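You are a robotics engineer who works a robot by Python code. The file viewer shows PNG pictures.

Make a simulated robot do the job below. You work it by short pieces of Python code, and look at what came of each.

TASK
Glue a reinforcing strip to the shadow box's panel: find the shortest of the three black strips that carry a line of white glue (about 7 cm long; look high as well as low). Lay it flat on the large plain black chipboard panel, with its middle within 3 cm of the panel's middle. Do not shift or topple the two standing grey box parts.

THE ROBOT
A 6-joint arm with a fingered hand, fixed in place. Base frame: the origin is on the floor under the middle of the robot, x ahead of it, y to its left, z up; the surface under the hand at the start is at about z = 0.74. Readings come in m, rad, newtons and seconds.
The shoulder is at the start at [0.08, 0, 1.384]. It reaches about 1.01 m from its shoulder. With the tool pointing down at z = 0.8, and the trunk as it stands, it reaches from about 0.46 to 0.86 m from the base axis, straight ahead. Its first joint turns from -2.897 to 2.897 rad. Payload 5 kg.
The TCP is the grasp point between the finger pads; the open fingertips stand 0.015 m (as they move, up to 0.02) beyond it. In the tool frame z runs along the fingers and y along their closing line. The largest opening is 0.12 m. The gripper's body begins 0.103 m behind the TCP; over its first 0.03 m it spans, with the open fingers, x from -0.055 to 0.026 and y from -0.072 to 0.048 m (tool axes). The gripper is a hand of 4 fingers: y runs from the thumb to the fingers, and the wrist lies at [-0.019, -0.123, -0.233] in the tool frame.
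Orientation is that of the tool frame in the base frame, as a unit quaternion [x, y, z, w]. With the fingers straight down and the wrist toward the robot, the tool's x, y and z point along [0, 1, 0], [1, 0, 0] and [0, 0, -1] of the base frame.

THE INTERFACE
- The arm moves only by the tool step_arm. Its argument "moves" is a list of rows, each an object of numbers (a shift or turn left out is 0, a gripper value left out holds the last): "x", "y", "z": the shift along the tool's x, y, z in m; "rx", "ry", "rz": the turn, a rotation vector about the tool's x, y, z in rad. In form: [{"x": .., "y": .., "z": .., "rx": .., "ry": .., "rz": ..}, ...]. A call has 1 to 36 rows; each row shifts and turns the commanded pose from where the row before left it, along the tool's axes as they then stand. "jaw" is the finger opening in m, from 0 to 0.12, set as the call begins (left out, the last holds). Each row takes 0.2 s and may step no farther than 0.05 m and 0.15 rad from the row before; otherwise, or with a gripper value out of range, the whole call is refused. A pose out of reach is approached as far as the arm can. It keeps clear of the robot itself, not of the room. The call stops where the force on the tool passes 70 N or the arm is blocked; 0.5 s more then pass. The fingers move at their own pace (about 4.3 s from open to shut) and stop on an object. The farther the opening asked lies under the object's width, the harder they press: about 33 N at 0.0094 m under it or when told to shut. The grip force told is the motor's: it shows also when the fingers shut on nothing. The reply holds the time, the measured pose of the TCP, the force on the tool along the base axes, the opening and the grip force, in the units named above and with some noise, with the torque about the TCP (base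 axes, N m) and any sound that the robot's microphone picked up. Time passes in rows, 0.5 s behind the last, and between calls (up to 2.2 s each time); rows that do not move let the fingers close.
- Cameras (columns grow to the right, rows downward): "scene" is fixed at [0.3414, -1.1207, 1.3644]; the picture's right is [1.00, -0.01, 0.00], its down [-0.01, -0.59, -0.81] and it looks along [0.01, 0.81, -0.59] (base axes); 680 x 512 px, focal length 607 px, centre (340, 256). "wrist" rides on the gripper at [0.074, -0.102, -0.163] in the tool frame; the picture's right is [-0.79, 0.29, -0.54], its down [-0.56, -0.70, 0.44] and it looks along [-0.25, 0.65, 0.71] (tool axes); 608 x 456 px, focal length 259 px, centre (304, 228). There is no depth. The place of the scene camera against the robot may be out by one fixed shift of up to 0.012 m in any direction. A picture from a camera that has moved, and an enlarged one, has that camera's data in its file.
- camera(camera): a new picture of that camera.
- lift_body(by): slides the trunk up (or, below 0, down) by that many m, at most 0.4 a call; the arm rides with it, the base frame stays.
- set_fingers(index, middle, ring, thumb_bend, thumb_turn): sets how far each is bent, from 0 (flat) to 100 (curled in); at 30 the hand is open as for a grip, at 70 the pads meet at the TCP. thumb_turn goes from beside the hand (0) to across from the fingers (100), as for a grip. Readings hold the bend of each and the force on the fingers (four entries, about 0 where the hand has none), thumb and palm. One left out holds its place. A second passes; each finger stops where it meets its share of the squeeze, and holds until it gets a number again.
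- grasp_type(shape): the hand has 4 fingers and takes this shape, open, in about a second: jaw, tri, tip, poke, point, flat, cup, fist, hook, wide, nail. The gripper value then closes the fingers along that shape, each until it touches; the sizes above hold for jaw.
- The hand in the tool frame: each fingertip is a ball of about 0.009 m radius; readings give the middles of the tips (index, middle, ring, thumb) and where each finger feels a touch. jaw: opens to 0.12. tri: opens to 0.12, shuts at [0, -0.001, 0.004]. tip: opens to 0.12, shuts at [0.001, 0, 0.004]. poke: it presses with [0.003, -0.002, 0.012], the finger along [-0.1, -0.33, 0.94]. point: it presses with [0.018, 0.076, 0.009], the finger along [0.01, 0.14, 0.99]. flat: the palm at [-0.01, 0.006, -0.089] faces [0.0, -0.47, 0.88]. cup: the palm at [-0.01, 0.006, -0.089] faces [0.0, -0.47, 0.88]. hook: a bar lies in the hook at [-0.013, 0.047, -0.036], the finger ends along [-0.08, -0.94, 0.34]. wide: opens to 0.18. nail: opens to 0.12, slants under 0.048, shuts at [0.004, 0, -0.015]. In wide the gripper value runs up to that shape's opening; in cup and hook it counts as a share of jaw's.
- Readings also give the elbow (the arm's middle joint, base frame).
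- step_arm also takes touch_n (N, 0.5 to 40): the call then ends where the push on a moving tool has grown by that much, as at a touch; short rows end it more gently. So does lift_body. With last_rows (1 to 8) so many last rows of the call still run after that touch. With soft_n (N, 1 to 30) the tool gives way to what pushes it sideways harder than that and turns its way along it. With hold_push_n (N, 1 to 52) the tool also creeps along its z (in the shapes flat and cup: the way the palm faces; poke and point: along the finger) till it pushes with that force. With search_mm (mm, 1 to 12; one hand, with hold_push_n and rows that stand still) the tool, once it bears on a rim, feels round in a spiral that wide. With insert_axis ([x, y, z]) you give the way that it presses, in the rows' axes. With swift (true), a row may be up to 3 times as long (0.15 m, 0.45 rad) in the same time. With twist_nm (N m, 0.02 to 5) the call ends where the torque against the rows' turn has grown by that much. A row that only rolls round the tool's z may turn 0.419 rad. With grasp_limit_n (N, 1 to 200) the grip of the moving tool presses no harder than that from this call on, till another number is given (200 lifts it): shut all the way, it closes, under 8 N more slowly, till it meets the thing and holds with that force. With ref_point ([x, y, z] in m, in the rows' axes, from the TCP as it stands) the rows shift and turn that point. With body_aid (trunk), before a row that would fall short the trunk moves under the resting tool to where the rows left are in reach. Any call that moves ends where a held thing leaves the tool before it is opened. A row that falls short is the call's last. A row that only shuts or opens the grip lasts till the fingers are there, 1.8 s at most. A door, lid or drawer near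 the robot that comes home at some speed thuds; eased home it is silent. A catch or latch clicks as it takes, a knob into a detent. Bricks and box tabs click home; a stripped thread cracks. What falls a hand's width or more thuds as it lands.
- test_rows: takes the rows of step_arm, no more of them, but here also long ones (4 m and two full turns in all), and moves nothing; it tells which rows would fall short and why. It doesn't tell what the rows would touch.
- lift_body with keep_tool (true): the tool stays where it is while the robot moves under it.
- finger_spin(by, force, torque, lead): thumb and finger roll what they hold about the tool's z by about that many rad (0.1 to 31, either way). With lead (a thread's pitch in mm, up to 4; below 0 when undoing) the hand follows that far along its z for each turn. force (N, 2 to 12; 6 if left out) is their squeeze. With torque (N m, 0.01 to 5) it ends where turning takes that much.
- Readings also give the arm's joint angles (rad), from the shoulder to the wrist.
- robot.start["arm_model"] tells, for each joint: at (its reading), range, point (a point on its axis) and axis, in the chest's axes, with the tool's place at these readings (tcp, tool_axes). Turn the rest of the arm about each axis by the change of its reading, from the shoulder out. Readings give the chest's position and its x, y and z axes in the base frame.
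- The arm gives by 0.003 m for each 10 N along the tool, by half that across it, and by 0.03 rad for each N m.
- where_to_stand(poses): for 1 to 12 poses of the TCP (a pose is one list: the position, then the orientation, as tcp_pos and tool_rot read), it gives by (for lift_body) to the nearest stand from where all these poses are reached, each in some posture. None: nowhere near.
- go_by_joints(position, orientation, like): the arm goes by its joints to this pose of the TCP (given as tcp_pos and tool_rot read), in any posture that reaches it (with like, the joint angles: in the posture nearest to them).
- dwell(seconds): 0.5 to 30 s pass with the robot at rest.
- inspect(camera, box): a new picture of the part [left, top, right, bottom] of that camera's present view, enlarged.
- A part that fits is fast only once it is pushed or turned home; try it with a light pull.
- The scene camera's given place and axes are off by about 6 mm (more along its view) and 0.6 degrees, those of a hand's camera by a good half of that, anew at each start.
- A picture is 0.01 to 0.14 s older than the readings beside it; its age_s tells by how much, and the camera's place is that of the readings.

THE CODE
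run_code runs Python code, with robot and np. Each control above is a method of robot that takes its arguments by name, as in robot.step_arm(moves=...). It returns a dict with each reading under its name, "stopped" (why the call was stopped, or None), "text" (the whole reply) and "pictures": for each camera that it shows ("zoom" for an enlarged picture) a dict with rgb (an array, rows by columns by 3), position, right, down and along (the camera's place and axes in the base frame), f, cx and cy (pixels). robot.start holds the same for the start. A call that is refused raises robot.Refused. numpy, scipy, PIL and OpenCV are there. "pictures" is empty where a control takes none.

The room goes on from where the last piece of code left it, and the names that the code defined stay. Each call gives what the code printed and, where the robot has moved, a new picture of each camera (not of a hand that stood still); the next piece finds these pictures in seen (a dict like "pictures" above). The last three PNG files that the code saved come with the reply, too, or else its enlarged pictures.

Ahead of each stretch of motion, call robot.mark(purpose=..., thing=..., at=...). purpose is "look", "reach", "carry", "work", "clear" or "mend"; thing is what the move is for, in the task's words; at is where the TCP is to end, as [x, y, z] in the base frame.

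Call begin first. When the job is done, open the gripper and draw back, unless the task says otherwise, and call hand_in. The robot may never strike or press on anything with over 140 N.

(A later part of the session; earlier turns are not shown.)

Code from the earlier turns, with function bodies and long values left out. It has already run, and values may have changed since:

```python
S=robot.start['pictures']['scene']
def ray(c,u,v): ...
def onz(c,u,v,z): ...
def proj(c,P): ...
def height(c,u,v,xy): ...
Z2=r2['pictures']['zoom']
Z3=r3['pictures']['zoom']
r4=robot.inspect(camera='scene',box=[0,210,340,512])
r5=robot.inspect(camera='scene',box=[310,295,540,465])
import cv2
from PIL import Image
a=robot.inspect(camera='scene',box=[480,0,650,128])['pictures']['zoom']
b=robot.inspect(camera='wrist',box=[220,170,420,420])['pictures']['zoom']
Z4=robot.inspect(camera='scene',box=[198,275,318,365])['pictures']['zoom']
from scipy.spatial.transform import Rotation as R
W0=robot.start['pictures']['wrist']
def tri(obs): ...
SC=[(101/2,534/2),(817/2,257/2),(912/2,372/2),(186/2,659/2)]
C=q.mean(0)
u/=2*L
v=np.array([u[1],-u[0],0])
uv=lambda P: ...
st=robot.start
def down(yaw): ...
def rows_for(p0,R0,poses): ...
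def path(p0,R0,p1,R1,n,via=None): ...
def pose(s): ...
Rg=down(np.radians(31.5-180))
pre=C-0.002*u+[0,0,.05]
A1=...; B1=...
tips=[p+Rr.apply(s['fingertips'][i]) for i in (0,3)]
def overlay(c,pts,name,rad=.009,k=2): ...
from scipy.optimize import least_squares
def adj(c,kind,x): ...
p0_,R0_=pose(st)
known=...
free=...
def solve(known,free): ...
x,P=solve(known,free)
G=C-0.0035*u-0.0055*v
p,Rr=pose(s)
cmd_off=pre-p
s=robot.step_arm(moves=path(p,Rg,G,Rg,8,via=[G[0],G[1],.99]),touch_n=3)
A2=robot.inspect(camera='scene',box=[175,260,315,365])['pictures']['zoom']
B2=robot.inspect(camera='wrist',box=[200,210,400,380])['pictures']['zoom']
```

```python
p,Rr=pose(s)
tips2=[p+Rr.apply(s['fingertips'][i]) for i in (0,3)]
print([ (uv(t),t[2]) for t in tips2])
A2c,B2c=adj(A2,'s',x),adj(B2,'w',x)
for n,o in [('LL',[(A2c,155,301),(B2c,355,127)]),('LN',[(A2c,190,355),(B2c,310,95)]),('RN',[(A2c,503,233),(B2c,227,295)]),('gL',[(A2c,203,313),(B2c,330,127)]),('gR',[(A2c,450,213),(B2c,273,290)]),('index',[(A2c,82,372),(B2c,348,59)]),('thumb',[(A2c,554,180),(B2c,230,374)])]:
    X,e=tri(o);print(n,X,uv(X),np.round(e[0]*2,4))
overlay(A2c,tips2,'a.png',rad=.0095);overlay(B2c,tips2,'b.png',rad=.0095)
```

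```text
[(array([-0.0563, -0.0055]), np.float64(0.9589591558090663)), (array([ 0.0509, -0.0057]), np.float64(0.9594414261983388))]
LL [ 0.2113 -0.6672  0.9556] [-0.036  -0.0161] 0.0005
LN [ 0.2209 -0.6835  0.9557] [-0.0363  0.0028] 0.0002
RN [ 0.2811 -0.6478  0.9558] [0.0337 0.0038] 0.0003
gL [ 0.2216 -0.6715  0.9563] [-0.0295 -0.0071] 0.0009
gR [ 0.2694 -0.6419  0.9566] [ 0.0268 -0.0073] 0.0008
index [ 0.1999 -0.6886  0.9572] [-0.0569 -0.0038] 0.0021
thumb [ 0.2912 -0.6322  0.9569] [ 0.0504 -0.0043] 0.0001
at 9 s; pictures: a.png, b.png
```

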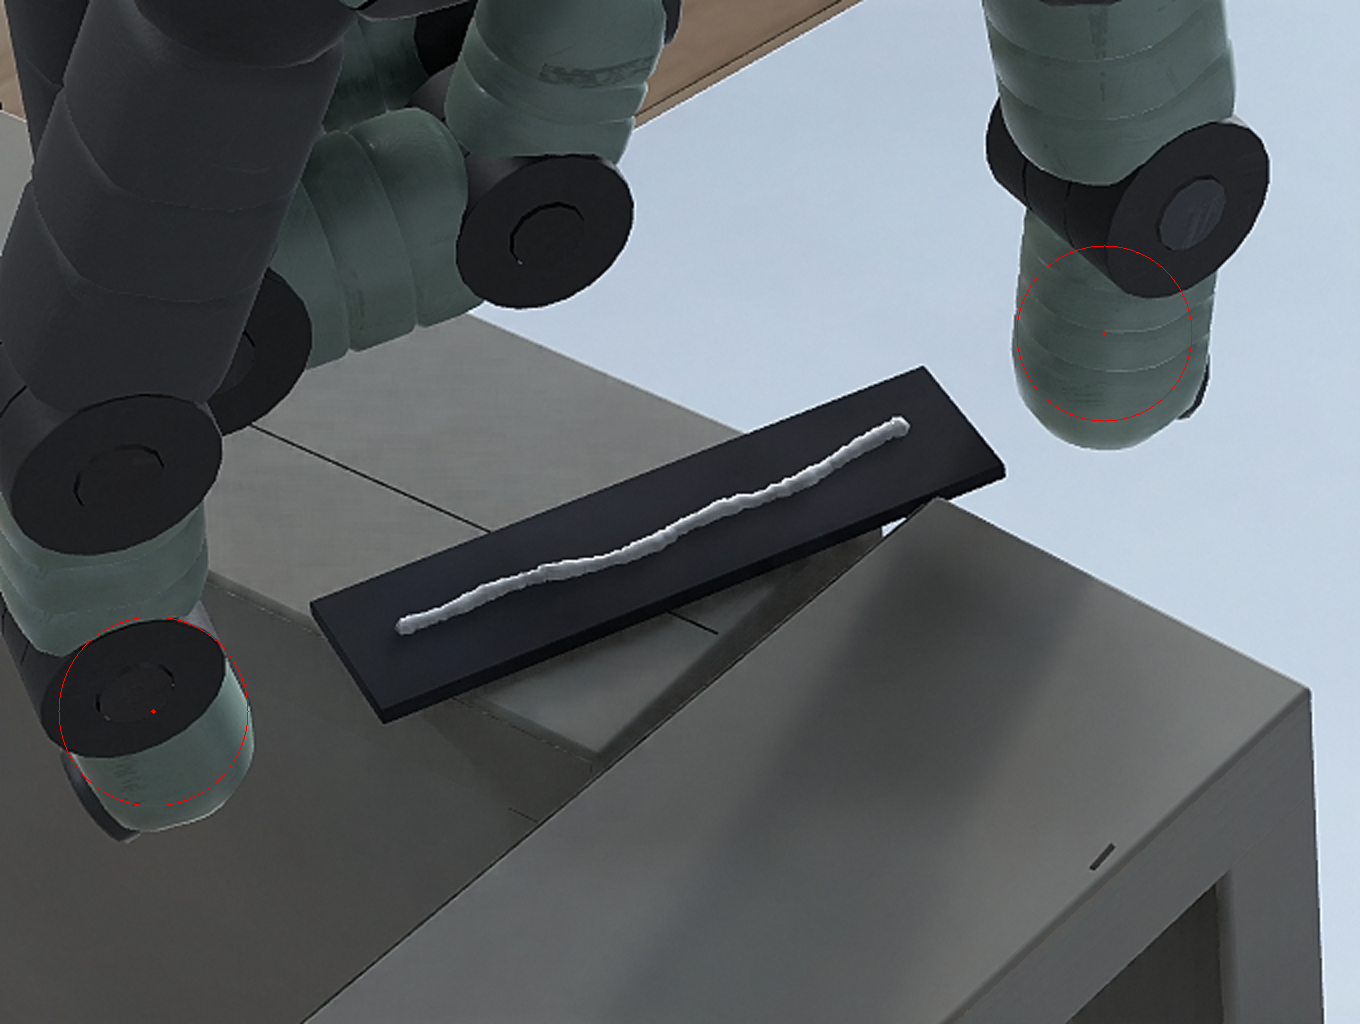

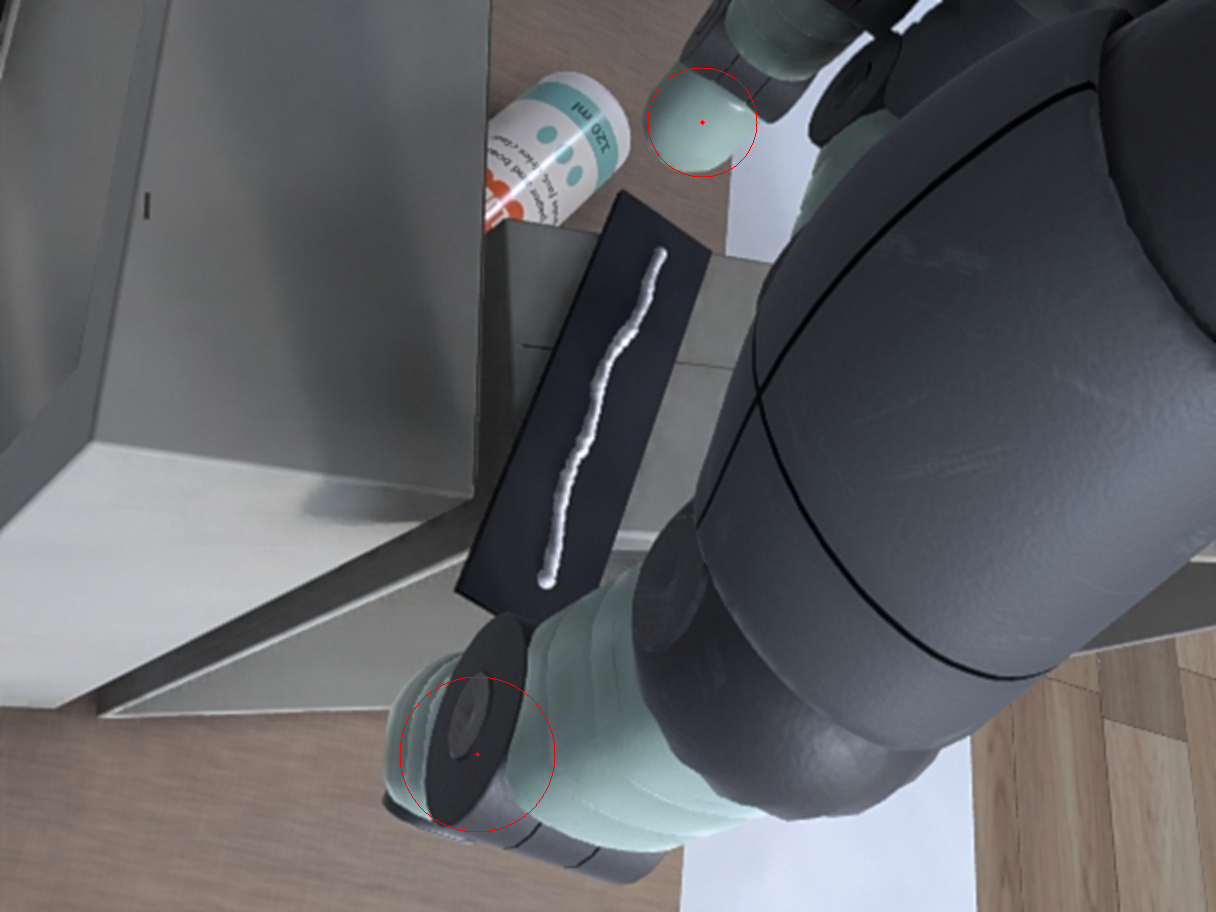

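```python
robot.mark(purpose='reach',thing='shortest black strip with glue',at=[0.2449,-0.6586,0.9615])
s=robot.step_arm(moves=[{'z':.0024,'x':-.0004}]+[{'z':0}]*6,jaw=0.063,grasp_limit_n=4);print(s['text'])
A3=robot.inspect(camera='scene',box=[175,260,315,365])['pictures']['zoom']
B3=robot.inspect(camera='wrist',box=[200,210,400,380])['pictures']['zoom']
```

```text
t: 10.2
tcp_pos: [0.2454, -0.6595, 0.9608]
tool_rot: [0.873, -0.487, 0.0, 0.0]
ft_force: [0.2, -0.2, 0.2]
mean force: [0.08, 0.02, 0.26]
torque: [0.0, -0.02, 0.01]
opening: 0.0659
grasp_force: 4.0
shape: tip
bend: [48.0, 97.0, 99.0, 47.0, 100.0]
finger forces: [3.9, 0.0, 0.1, 0.0, 3.8, 0.0]
fingertips: [[-0.0006, 0.0423, 0.0045], [-0.0132, -0.0057, -0.0636], [-0.0328, -0.0084, -0.0729], [0.0007, -0.0433, 0.0043]]
touch: [[0.0003, 0.0351, 0.0043], -, -, [-0.0003, -0.0356, 0.0039]]
joint angles: [1.15, 0.737, 0.0, 1.201, -0.654, -1.787, 1.244]
elbow: [0.2041, -0.2756, 1.1068]
joints allow a turn about the tool's z of: [0.698, -2.967]
trunk travel left (down, up): [-0.663, 0.177]
chest position: [-0.0002, -0.0005, 1.3835]
chest axes: [[1.0, 0.0, 0.0], [0.0, 1.0, 0.0002], [0.0, -0.0002, 1.0]]
at 10 s; pictures: scene, wrist, 026_zoom.png, 027_zoom.png
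```

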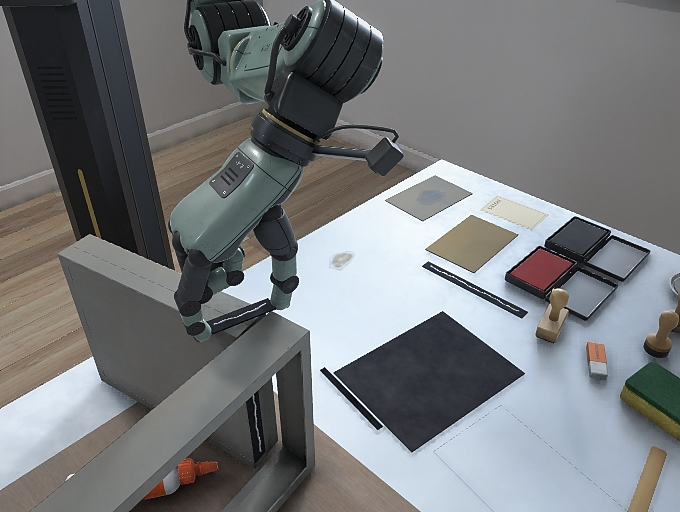

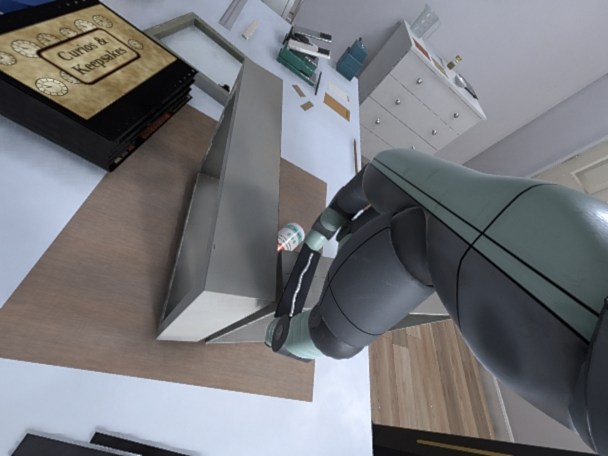

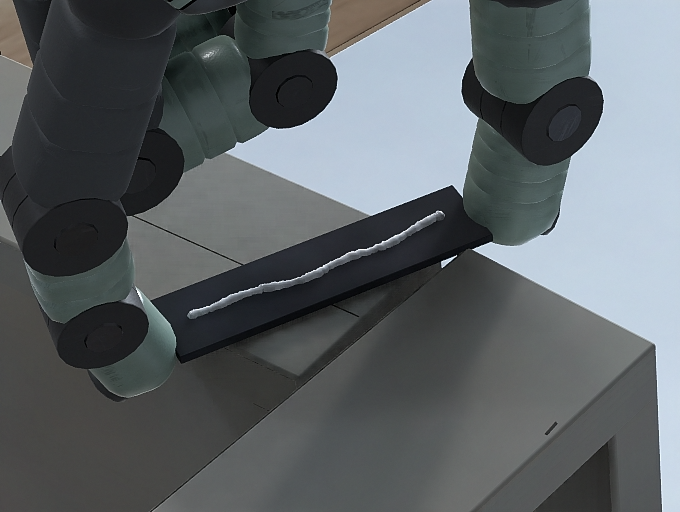

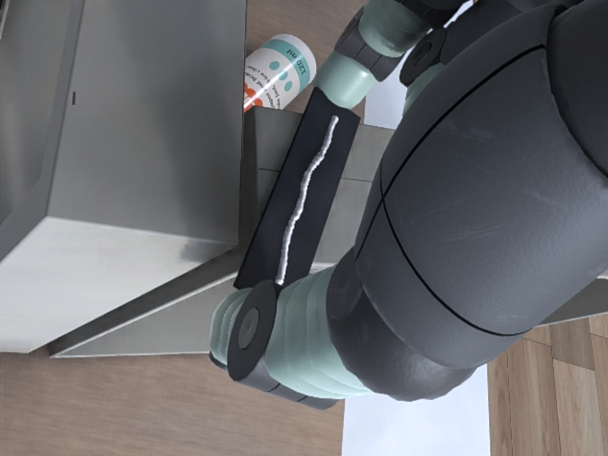

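```python
Z5=adj(r5['pictures']['zoom'],'s',x)
pc=np.array([onz(Z5,*k,.742) for k in [(392,52),(636,236),(301,467),(68,234)]]);PC=pc.mean(0);print(pc,PC)
e=pc[1]-pc[0]+pc[2]-pc[3];yawp=np.arctan2(e[1],e[0]);print(np.degrees(yawp))
Rp=down(yawp)
p,_=pose(s)
poses=[(p+[0,0,h],Rg) for h in (.004,.011,.02,.032)]
P0=poses[-1][0];P1=P0+[0,0,.06];P3=np.array([PC[0],PC[1],.772]);P2=np.array([PC[0],PC[1],1.07])
w=(Rg.inv()*Rp).as_rotvec()
n=22
tt=(np.arange(n)+.5)/n;vel=np.minimum(1,(1-tt)/.55+.08);ss=np.cumsum(vel)/vel.sum()
vr=np.minimum(1,np.minimum(tt,1-tt)/.25);sr=np.cumsum(vr)/vr.sum()
for k,kr in zip(ss,sr):
    poses.append(((1-k)**3*P0+3*k*(1-k)**2*P1+3*k*k*(1-k)*P2+k**3*P3,Rg*R.from_rotvec(w*kr)))
rows=rows_for(p,Rg,poses)
print(np.array([k[0] for k in poses]))
t=robot.test_rows(moves=rows+[{'z':.02}]);print(t['text'])
if 'every row' in t['text']:
    robot.mark(purpose='carry',thing='shortest black strip with glue',at=[float(PC[0]),float(PC[1]),0.755])
    s=robot.step_arm(moves=rows);print(s['text'])
    A4=robot.inspect(camera='scene',box=[310,285,540,460])['pictures']['zoom']
    B4=robot.inspect(camera='wrist',box=[200,210,400,380])['pictures']['zoom']
```

```text
[[ 0.5057 -0.4159  0.742 ]
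 [ 0.5993 -0.5456  0.742 ]
 [ 0.4299 -0.6683  0.742 ]
 [ 0.3359 -0.5397  0.742 ]] [ 0.4677 -0.5424  0.742 ]
-54.012419304499375
[[ 0.2454 -0.6595  0.9648]
 [ 0.2454 -0.6595  0.9718]
 [ 0.2454 -0.6595  0.9808]
 [ 0.2454 -0.6595  0.9928]
 [ 0.2476 -0.6583  1.003 ]
 [ 0.254  -0.655   1.0119]
 [ 0.264  -0.6497  1.0192]
 [ 0.2769 -0.6429  1.0246]
 [ 0.2924 -0.6348  1.0278]
 [ 0.3097 -0.6256  1.0283]
 [ 0.3284 -0.6158  1.0259]
 [ 0.3479 -0.6055  1.0203]
 [ 0.3676 -0.5951  1.011 ]
 [ 0.387  -0.5849  0.9977]
 [ 0.4056 -0.5751  0.9802]
 [ 0.4218 -0.5665  0.9593]
 [ 0.4352 -0.5595  0.9363]
 [ 0.4457 -0.554   0.9122]
 [ 0.4537 -0.5498  0.8877]
 [ 0.4593 -0.5468  0.8638]
 [ 0.4632 -0.5448  0.8412]
 [ 0.4655 -0.5435  0.8208]
 [ 0.4668 -0.5428  0.8032]
 [ 0.4675 -0.5425  0.7889]
 [ 0.4677 -0.5424  0.7784]
 [ 0.4677 -0.5424  0.772 ]]
every row is in reach
fingertips at the last pose, as now bent (base frame): [[0.492, -0.576, 0.747], [0.454, -0.545, 0.816], [0.436, -0.555, 0.825], [0.442, -0.508, 0.748]]
t: 15.6
tcp_pos: [0.4668, -0.5428, 0.7787]
tool_rot: [0.953, 0.302, -0.001, 0.001]
ft_force: [0.0, 0.1, 0.2]
torque: [0.01, -0.01, 0.0]
opening: 0.0626
grasp_force: 0.1
shape: tip
bend: [48.0, 93.0, 95.0, 49.0, 100.0]
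finger forces: [0.1, 0.0, 0.0, 0.1, 0.1, 0.0]
fingertips: [[-0.0007, 0.0396, 0.0039], [-0.0113, -0.0052, -0.0571], [-0.0328, -0.0096, -0.0666], [-0.0001, -0.0424, 0.0035]]
joint angles: [0.983, 0.421, 0.0, 1.22, 0.014, -0.995, -0.03]
elbow: [0.1914, -0.1676, 1.0293]
joints allow a turn about the tool's z of: [1.396, -1.222]
trunk travel left (down, up): [-0.663, 0.177]
chest position: [0.0, -0.0004, 1.3835]
chest axes: [[1.0, 0.0, -0.0001], [0.0, 1.0, 0.0001], [0.0001, -0.0001, 1.0]]
stopped in row 26: the held thing left the tool; the commanded pose is now the measured one
at 16 s; pictures: scene, wrist, 031_zoom.png, 032_zoom.png
```

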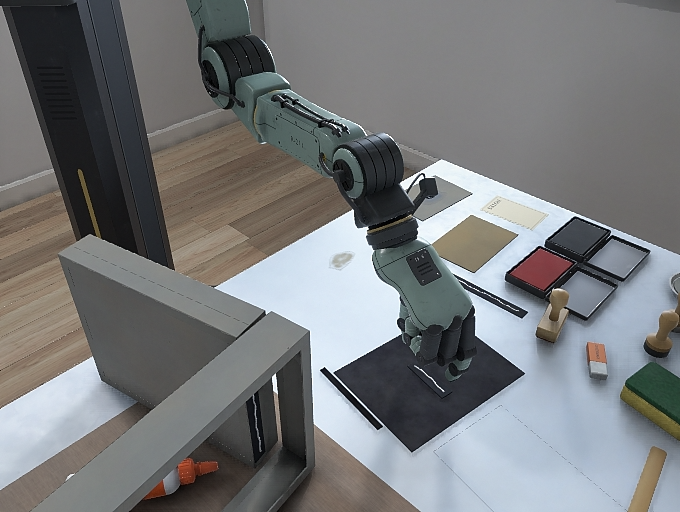

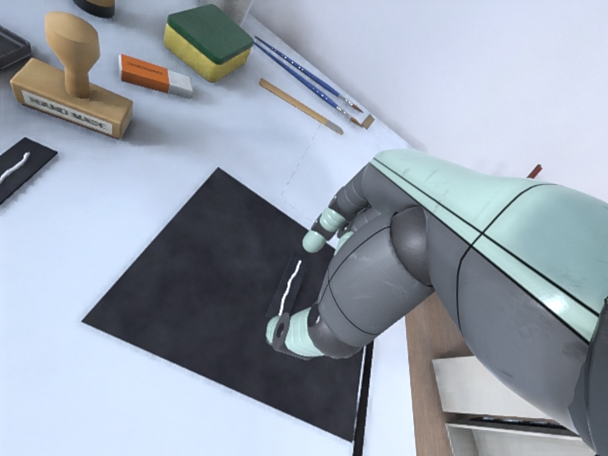

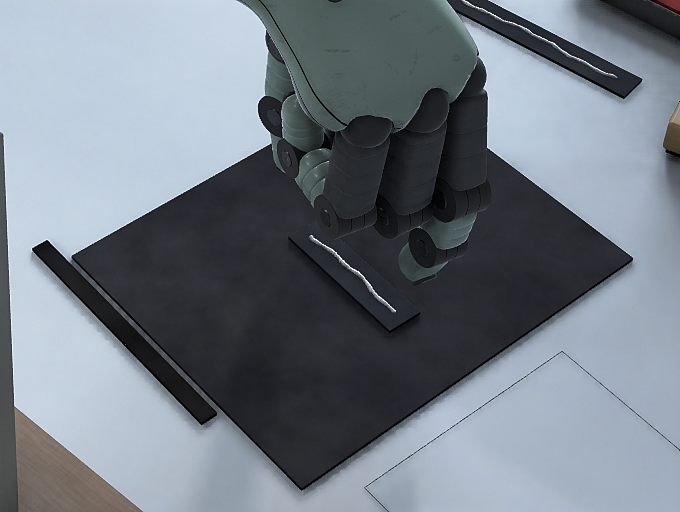

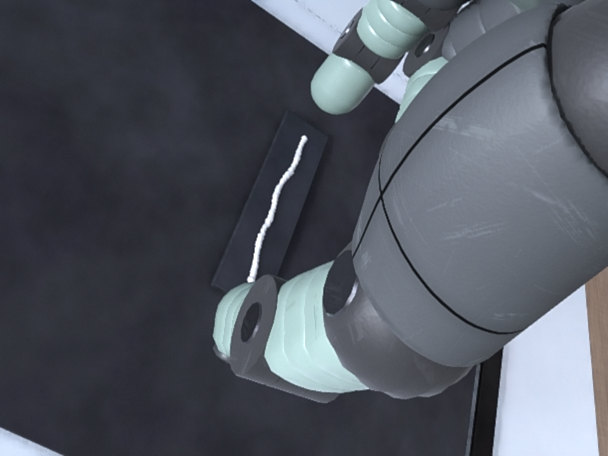

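```python
A4c,B4c=adj(A4,'s',x),adj(B4,'w',x)
for n,o in [('c1',[(A4c,420,312),(B4c,288,110)]),('c2',[(A4c,389,329),(B4c,329,136)]),('g1',[(A4c,394,310),(B4c,304,138)]),('g2',[(A4c,311,237),(B4c,251,279)])]:
    X,e=tri(o);print(n,X,np.round(e[0]*2,4))
k=np.array([onz(A4c,*q_,.744) for q_ in [(288,237),(389,329),(420,312)]]);mid=(k[0]+k[2])/2
pc2=np.array([onz(A4c,*q_,.742) for q_ in [(72,256),(633,258),(302,487)]]);PC2=(pc2[0]+pc2[1])/2
print('length',np.linalg.norm(k[0]-k[1]),'mid',mid,'panel',PC2,PC,'off',np.linalg.norm((mid-PC2)[:2]))
A5=robot.inspect(camera='scene',box=[385,345,475,413])['pictures']['zoom']
A6=robot.inspect(camera='scene',box=[0,210,340,512])['pictures']['zoom']
Image.fromarray((255*(A5['rgb']/255.)**0.55).astype(np.uint8)).save('a.png')
Image.fromarray(((A6['rgb'].astype(int)+r4['pictures']['zoom']['rgb'])//2).astype(np.uint8)).save('b.png')
```

```text
c1 [ 0.4935 -0.5787  0.7447] 0.0001
c2 [ 0.4781 -0.5891  0.7457] 0.0007
g1 [ 0.4817 -0.5782  0.7457] 0.0001
g2 [ 0.4496 -0.5331  0.7458] 0.0005
length 0.06879617659542116 mid [ 0.4662 -0.5547  0.744 ] panel [ 0.4679 -0.5425  0.742 ] [ 0.4677 -0.5424  0.742 ] off 0.012238159507715032
at 16 s; pictures: a.png, b.png
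```

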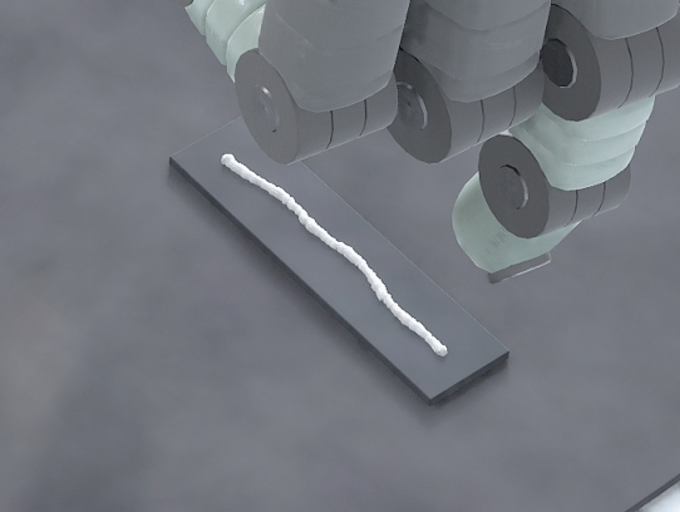

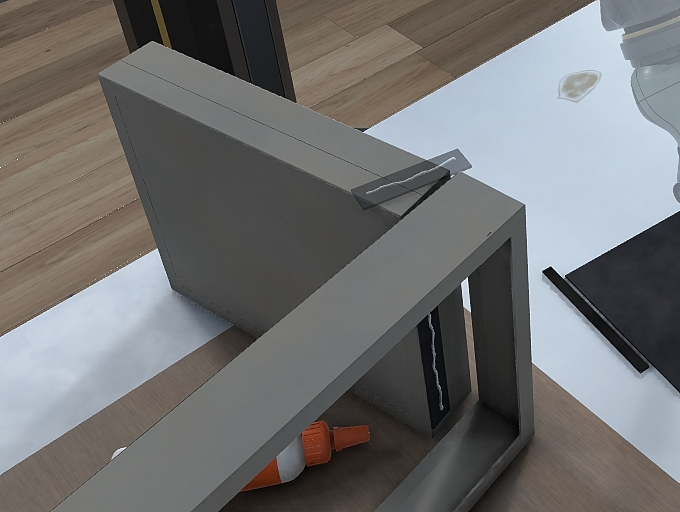

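```python
p,Rr=pose(s)
E=p+[0.01,0.03,.14]
robot.mark(purpose='clear',thing='shortest black strip with glue',at=[float(k) for k in E])
s=robot.step_arm(moves=path(p,Rr,E,Rr,7),jaw=0.10);print(s['text'])
A7=robot.inspect(camera='scene',box=[310,285,540,460])['pictures']['zoom']
```

```text
t: 17.5
tcp_pos: [0.4758, -0.5128, 0.9188]
tool_rot: [0.954, 0.3, -0.002, 0.001]
ft_force: [0.2, -0.4, 0.7]
torque: [0.0, 0.0, 0.0]
opening: 0.1013
grasp_force: 0.0
shape: tip
bend: [36.0, 93.0, 95.0, 36.0, 98.0]
finger forces: [0.0, 0.0, 0.0, 0.0, 0.0, 0.0]
fingertips: [[0.0001, 0.0588, 0.0045], [-0.0113, -0.0052, -0.0571], [-0.0328, -0.0096, -0.0666], [-0.0007, -0.0598, 0.0042]]
joint angles: [0.935, 0.429, 0.0, 1.621, -0.019, -1.403, 0.021]
elbow: [0.1996, -0.1637, 1.0315]
joints allow a turn about the tool's z of: [2.094, -1.92]
trunk travel left (down, up): [-0.663, 0.177]
chest position: [-0.0002, -0.0005, 1.3835]
chest axes: [[1.0, 0.0, 0.0], [0.0, 1.0, 0.0002], [0.0, -0.0002, 1.0]]
at 17 s; pictures: scene, wrist, 037_zoom.png
```

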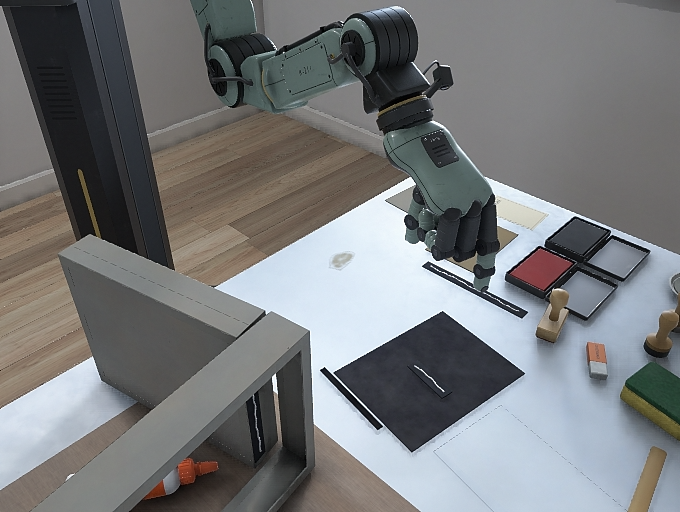

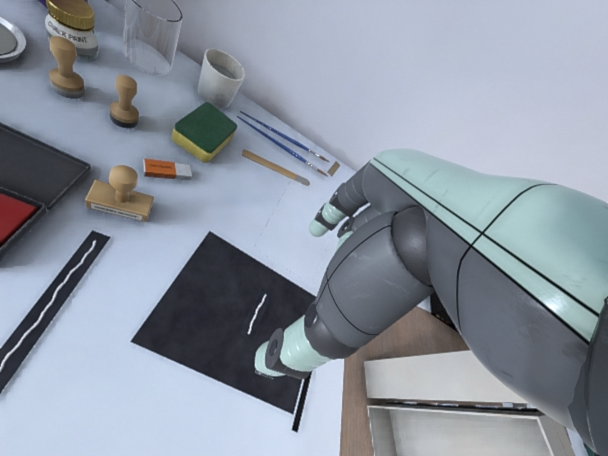

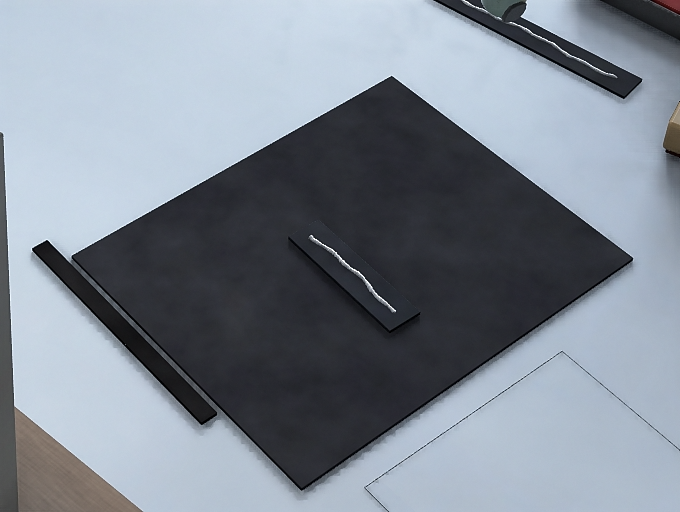

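Request:
hand_in()

```text
Handed in.
```

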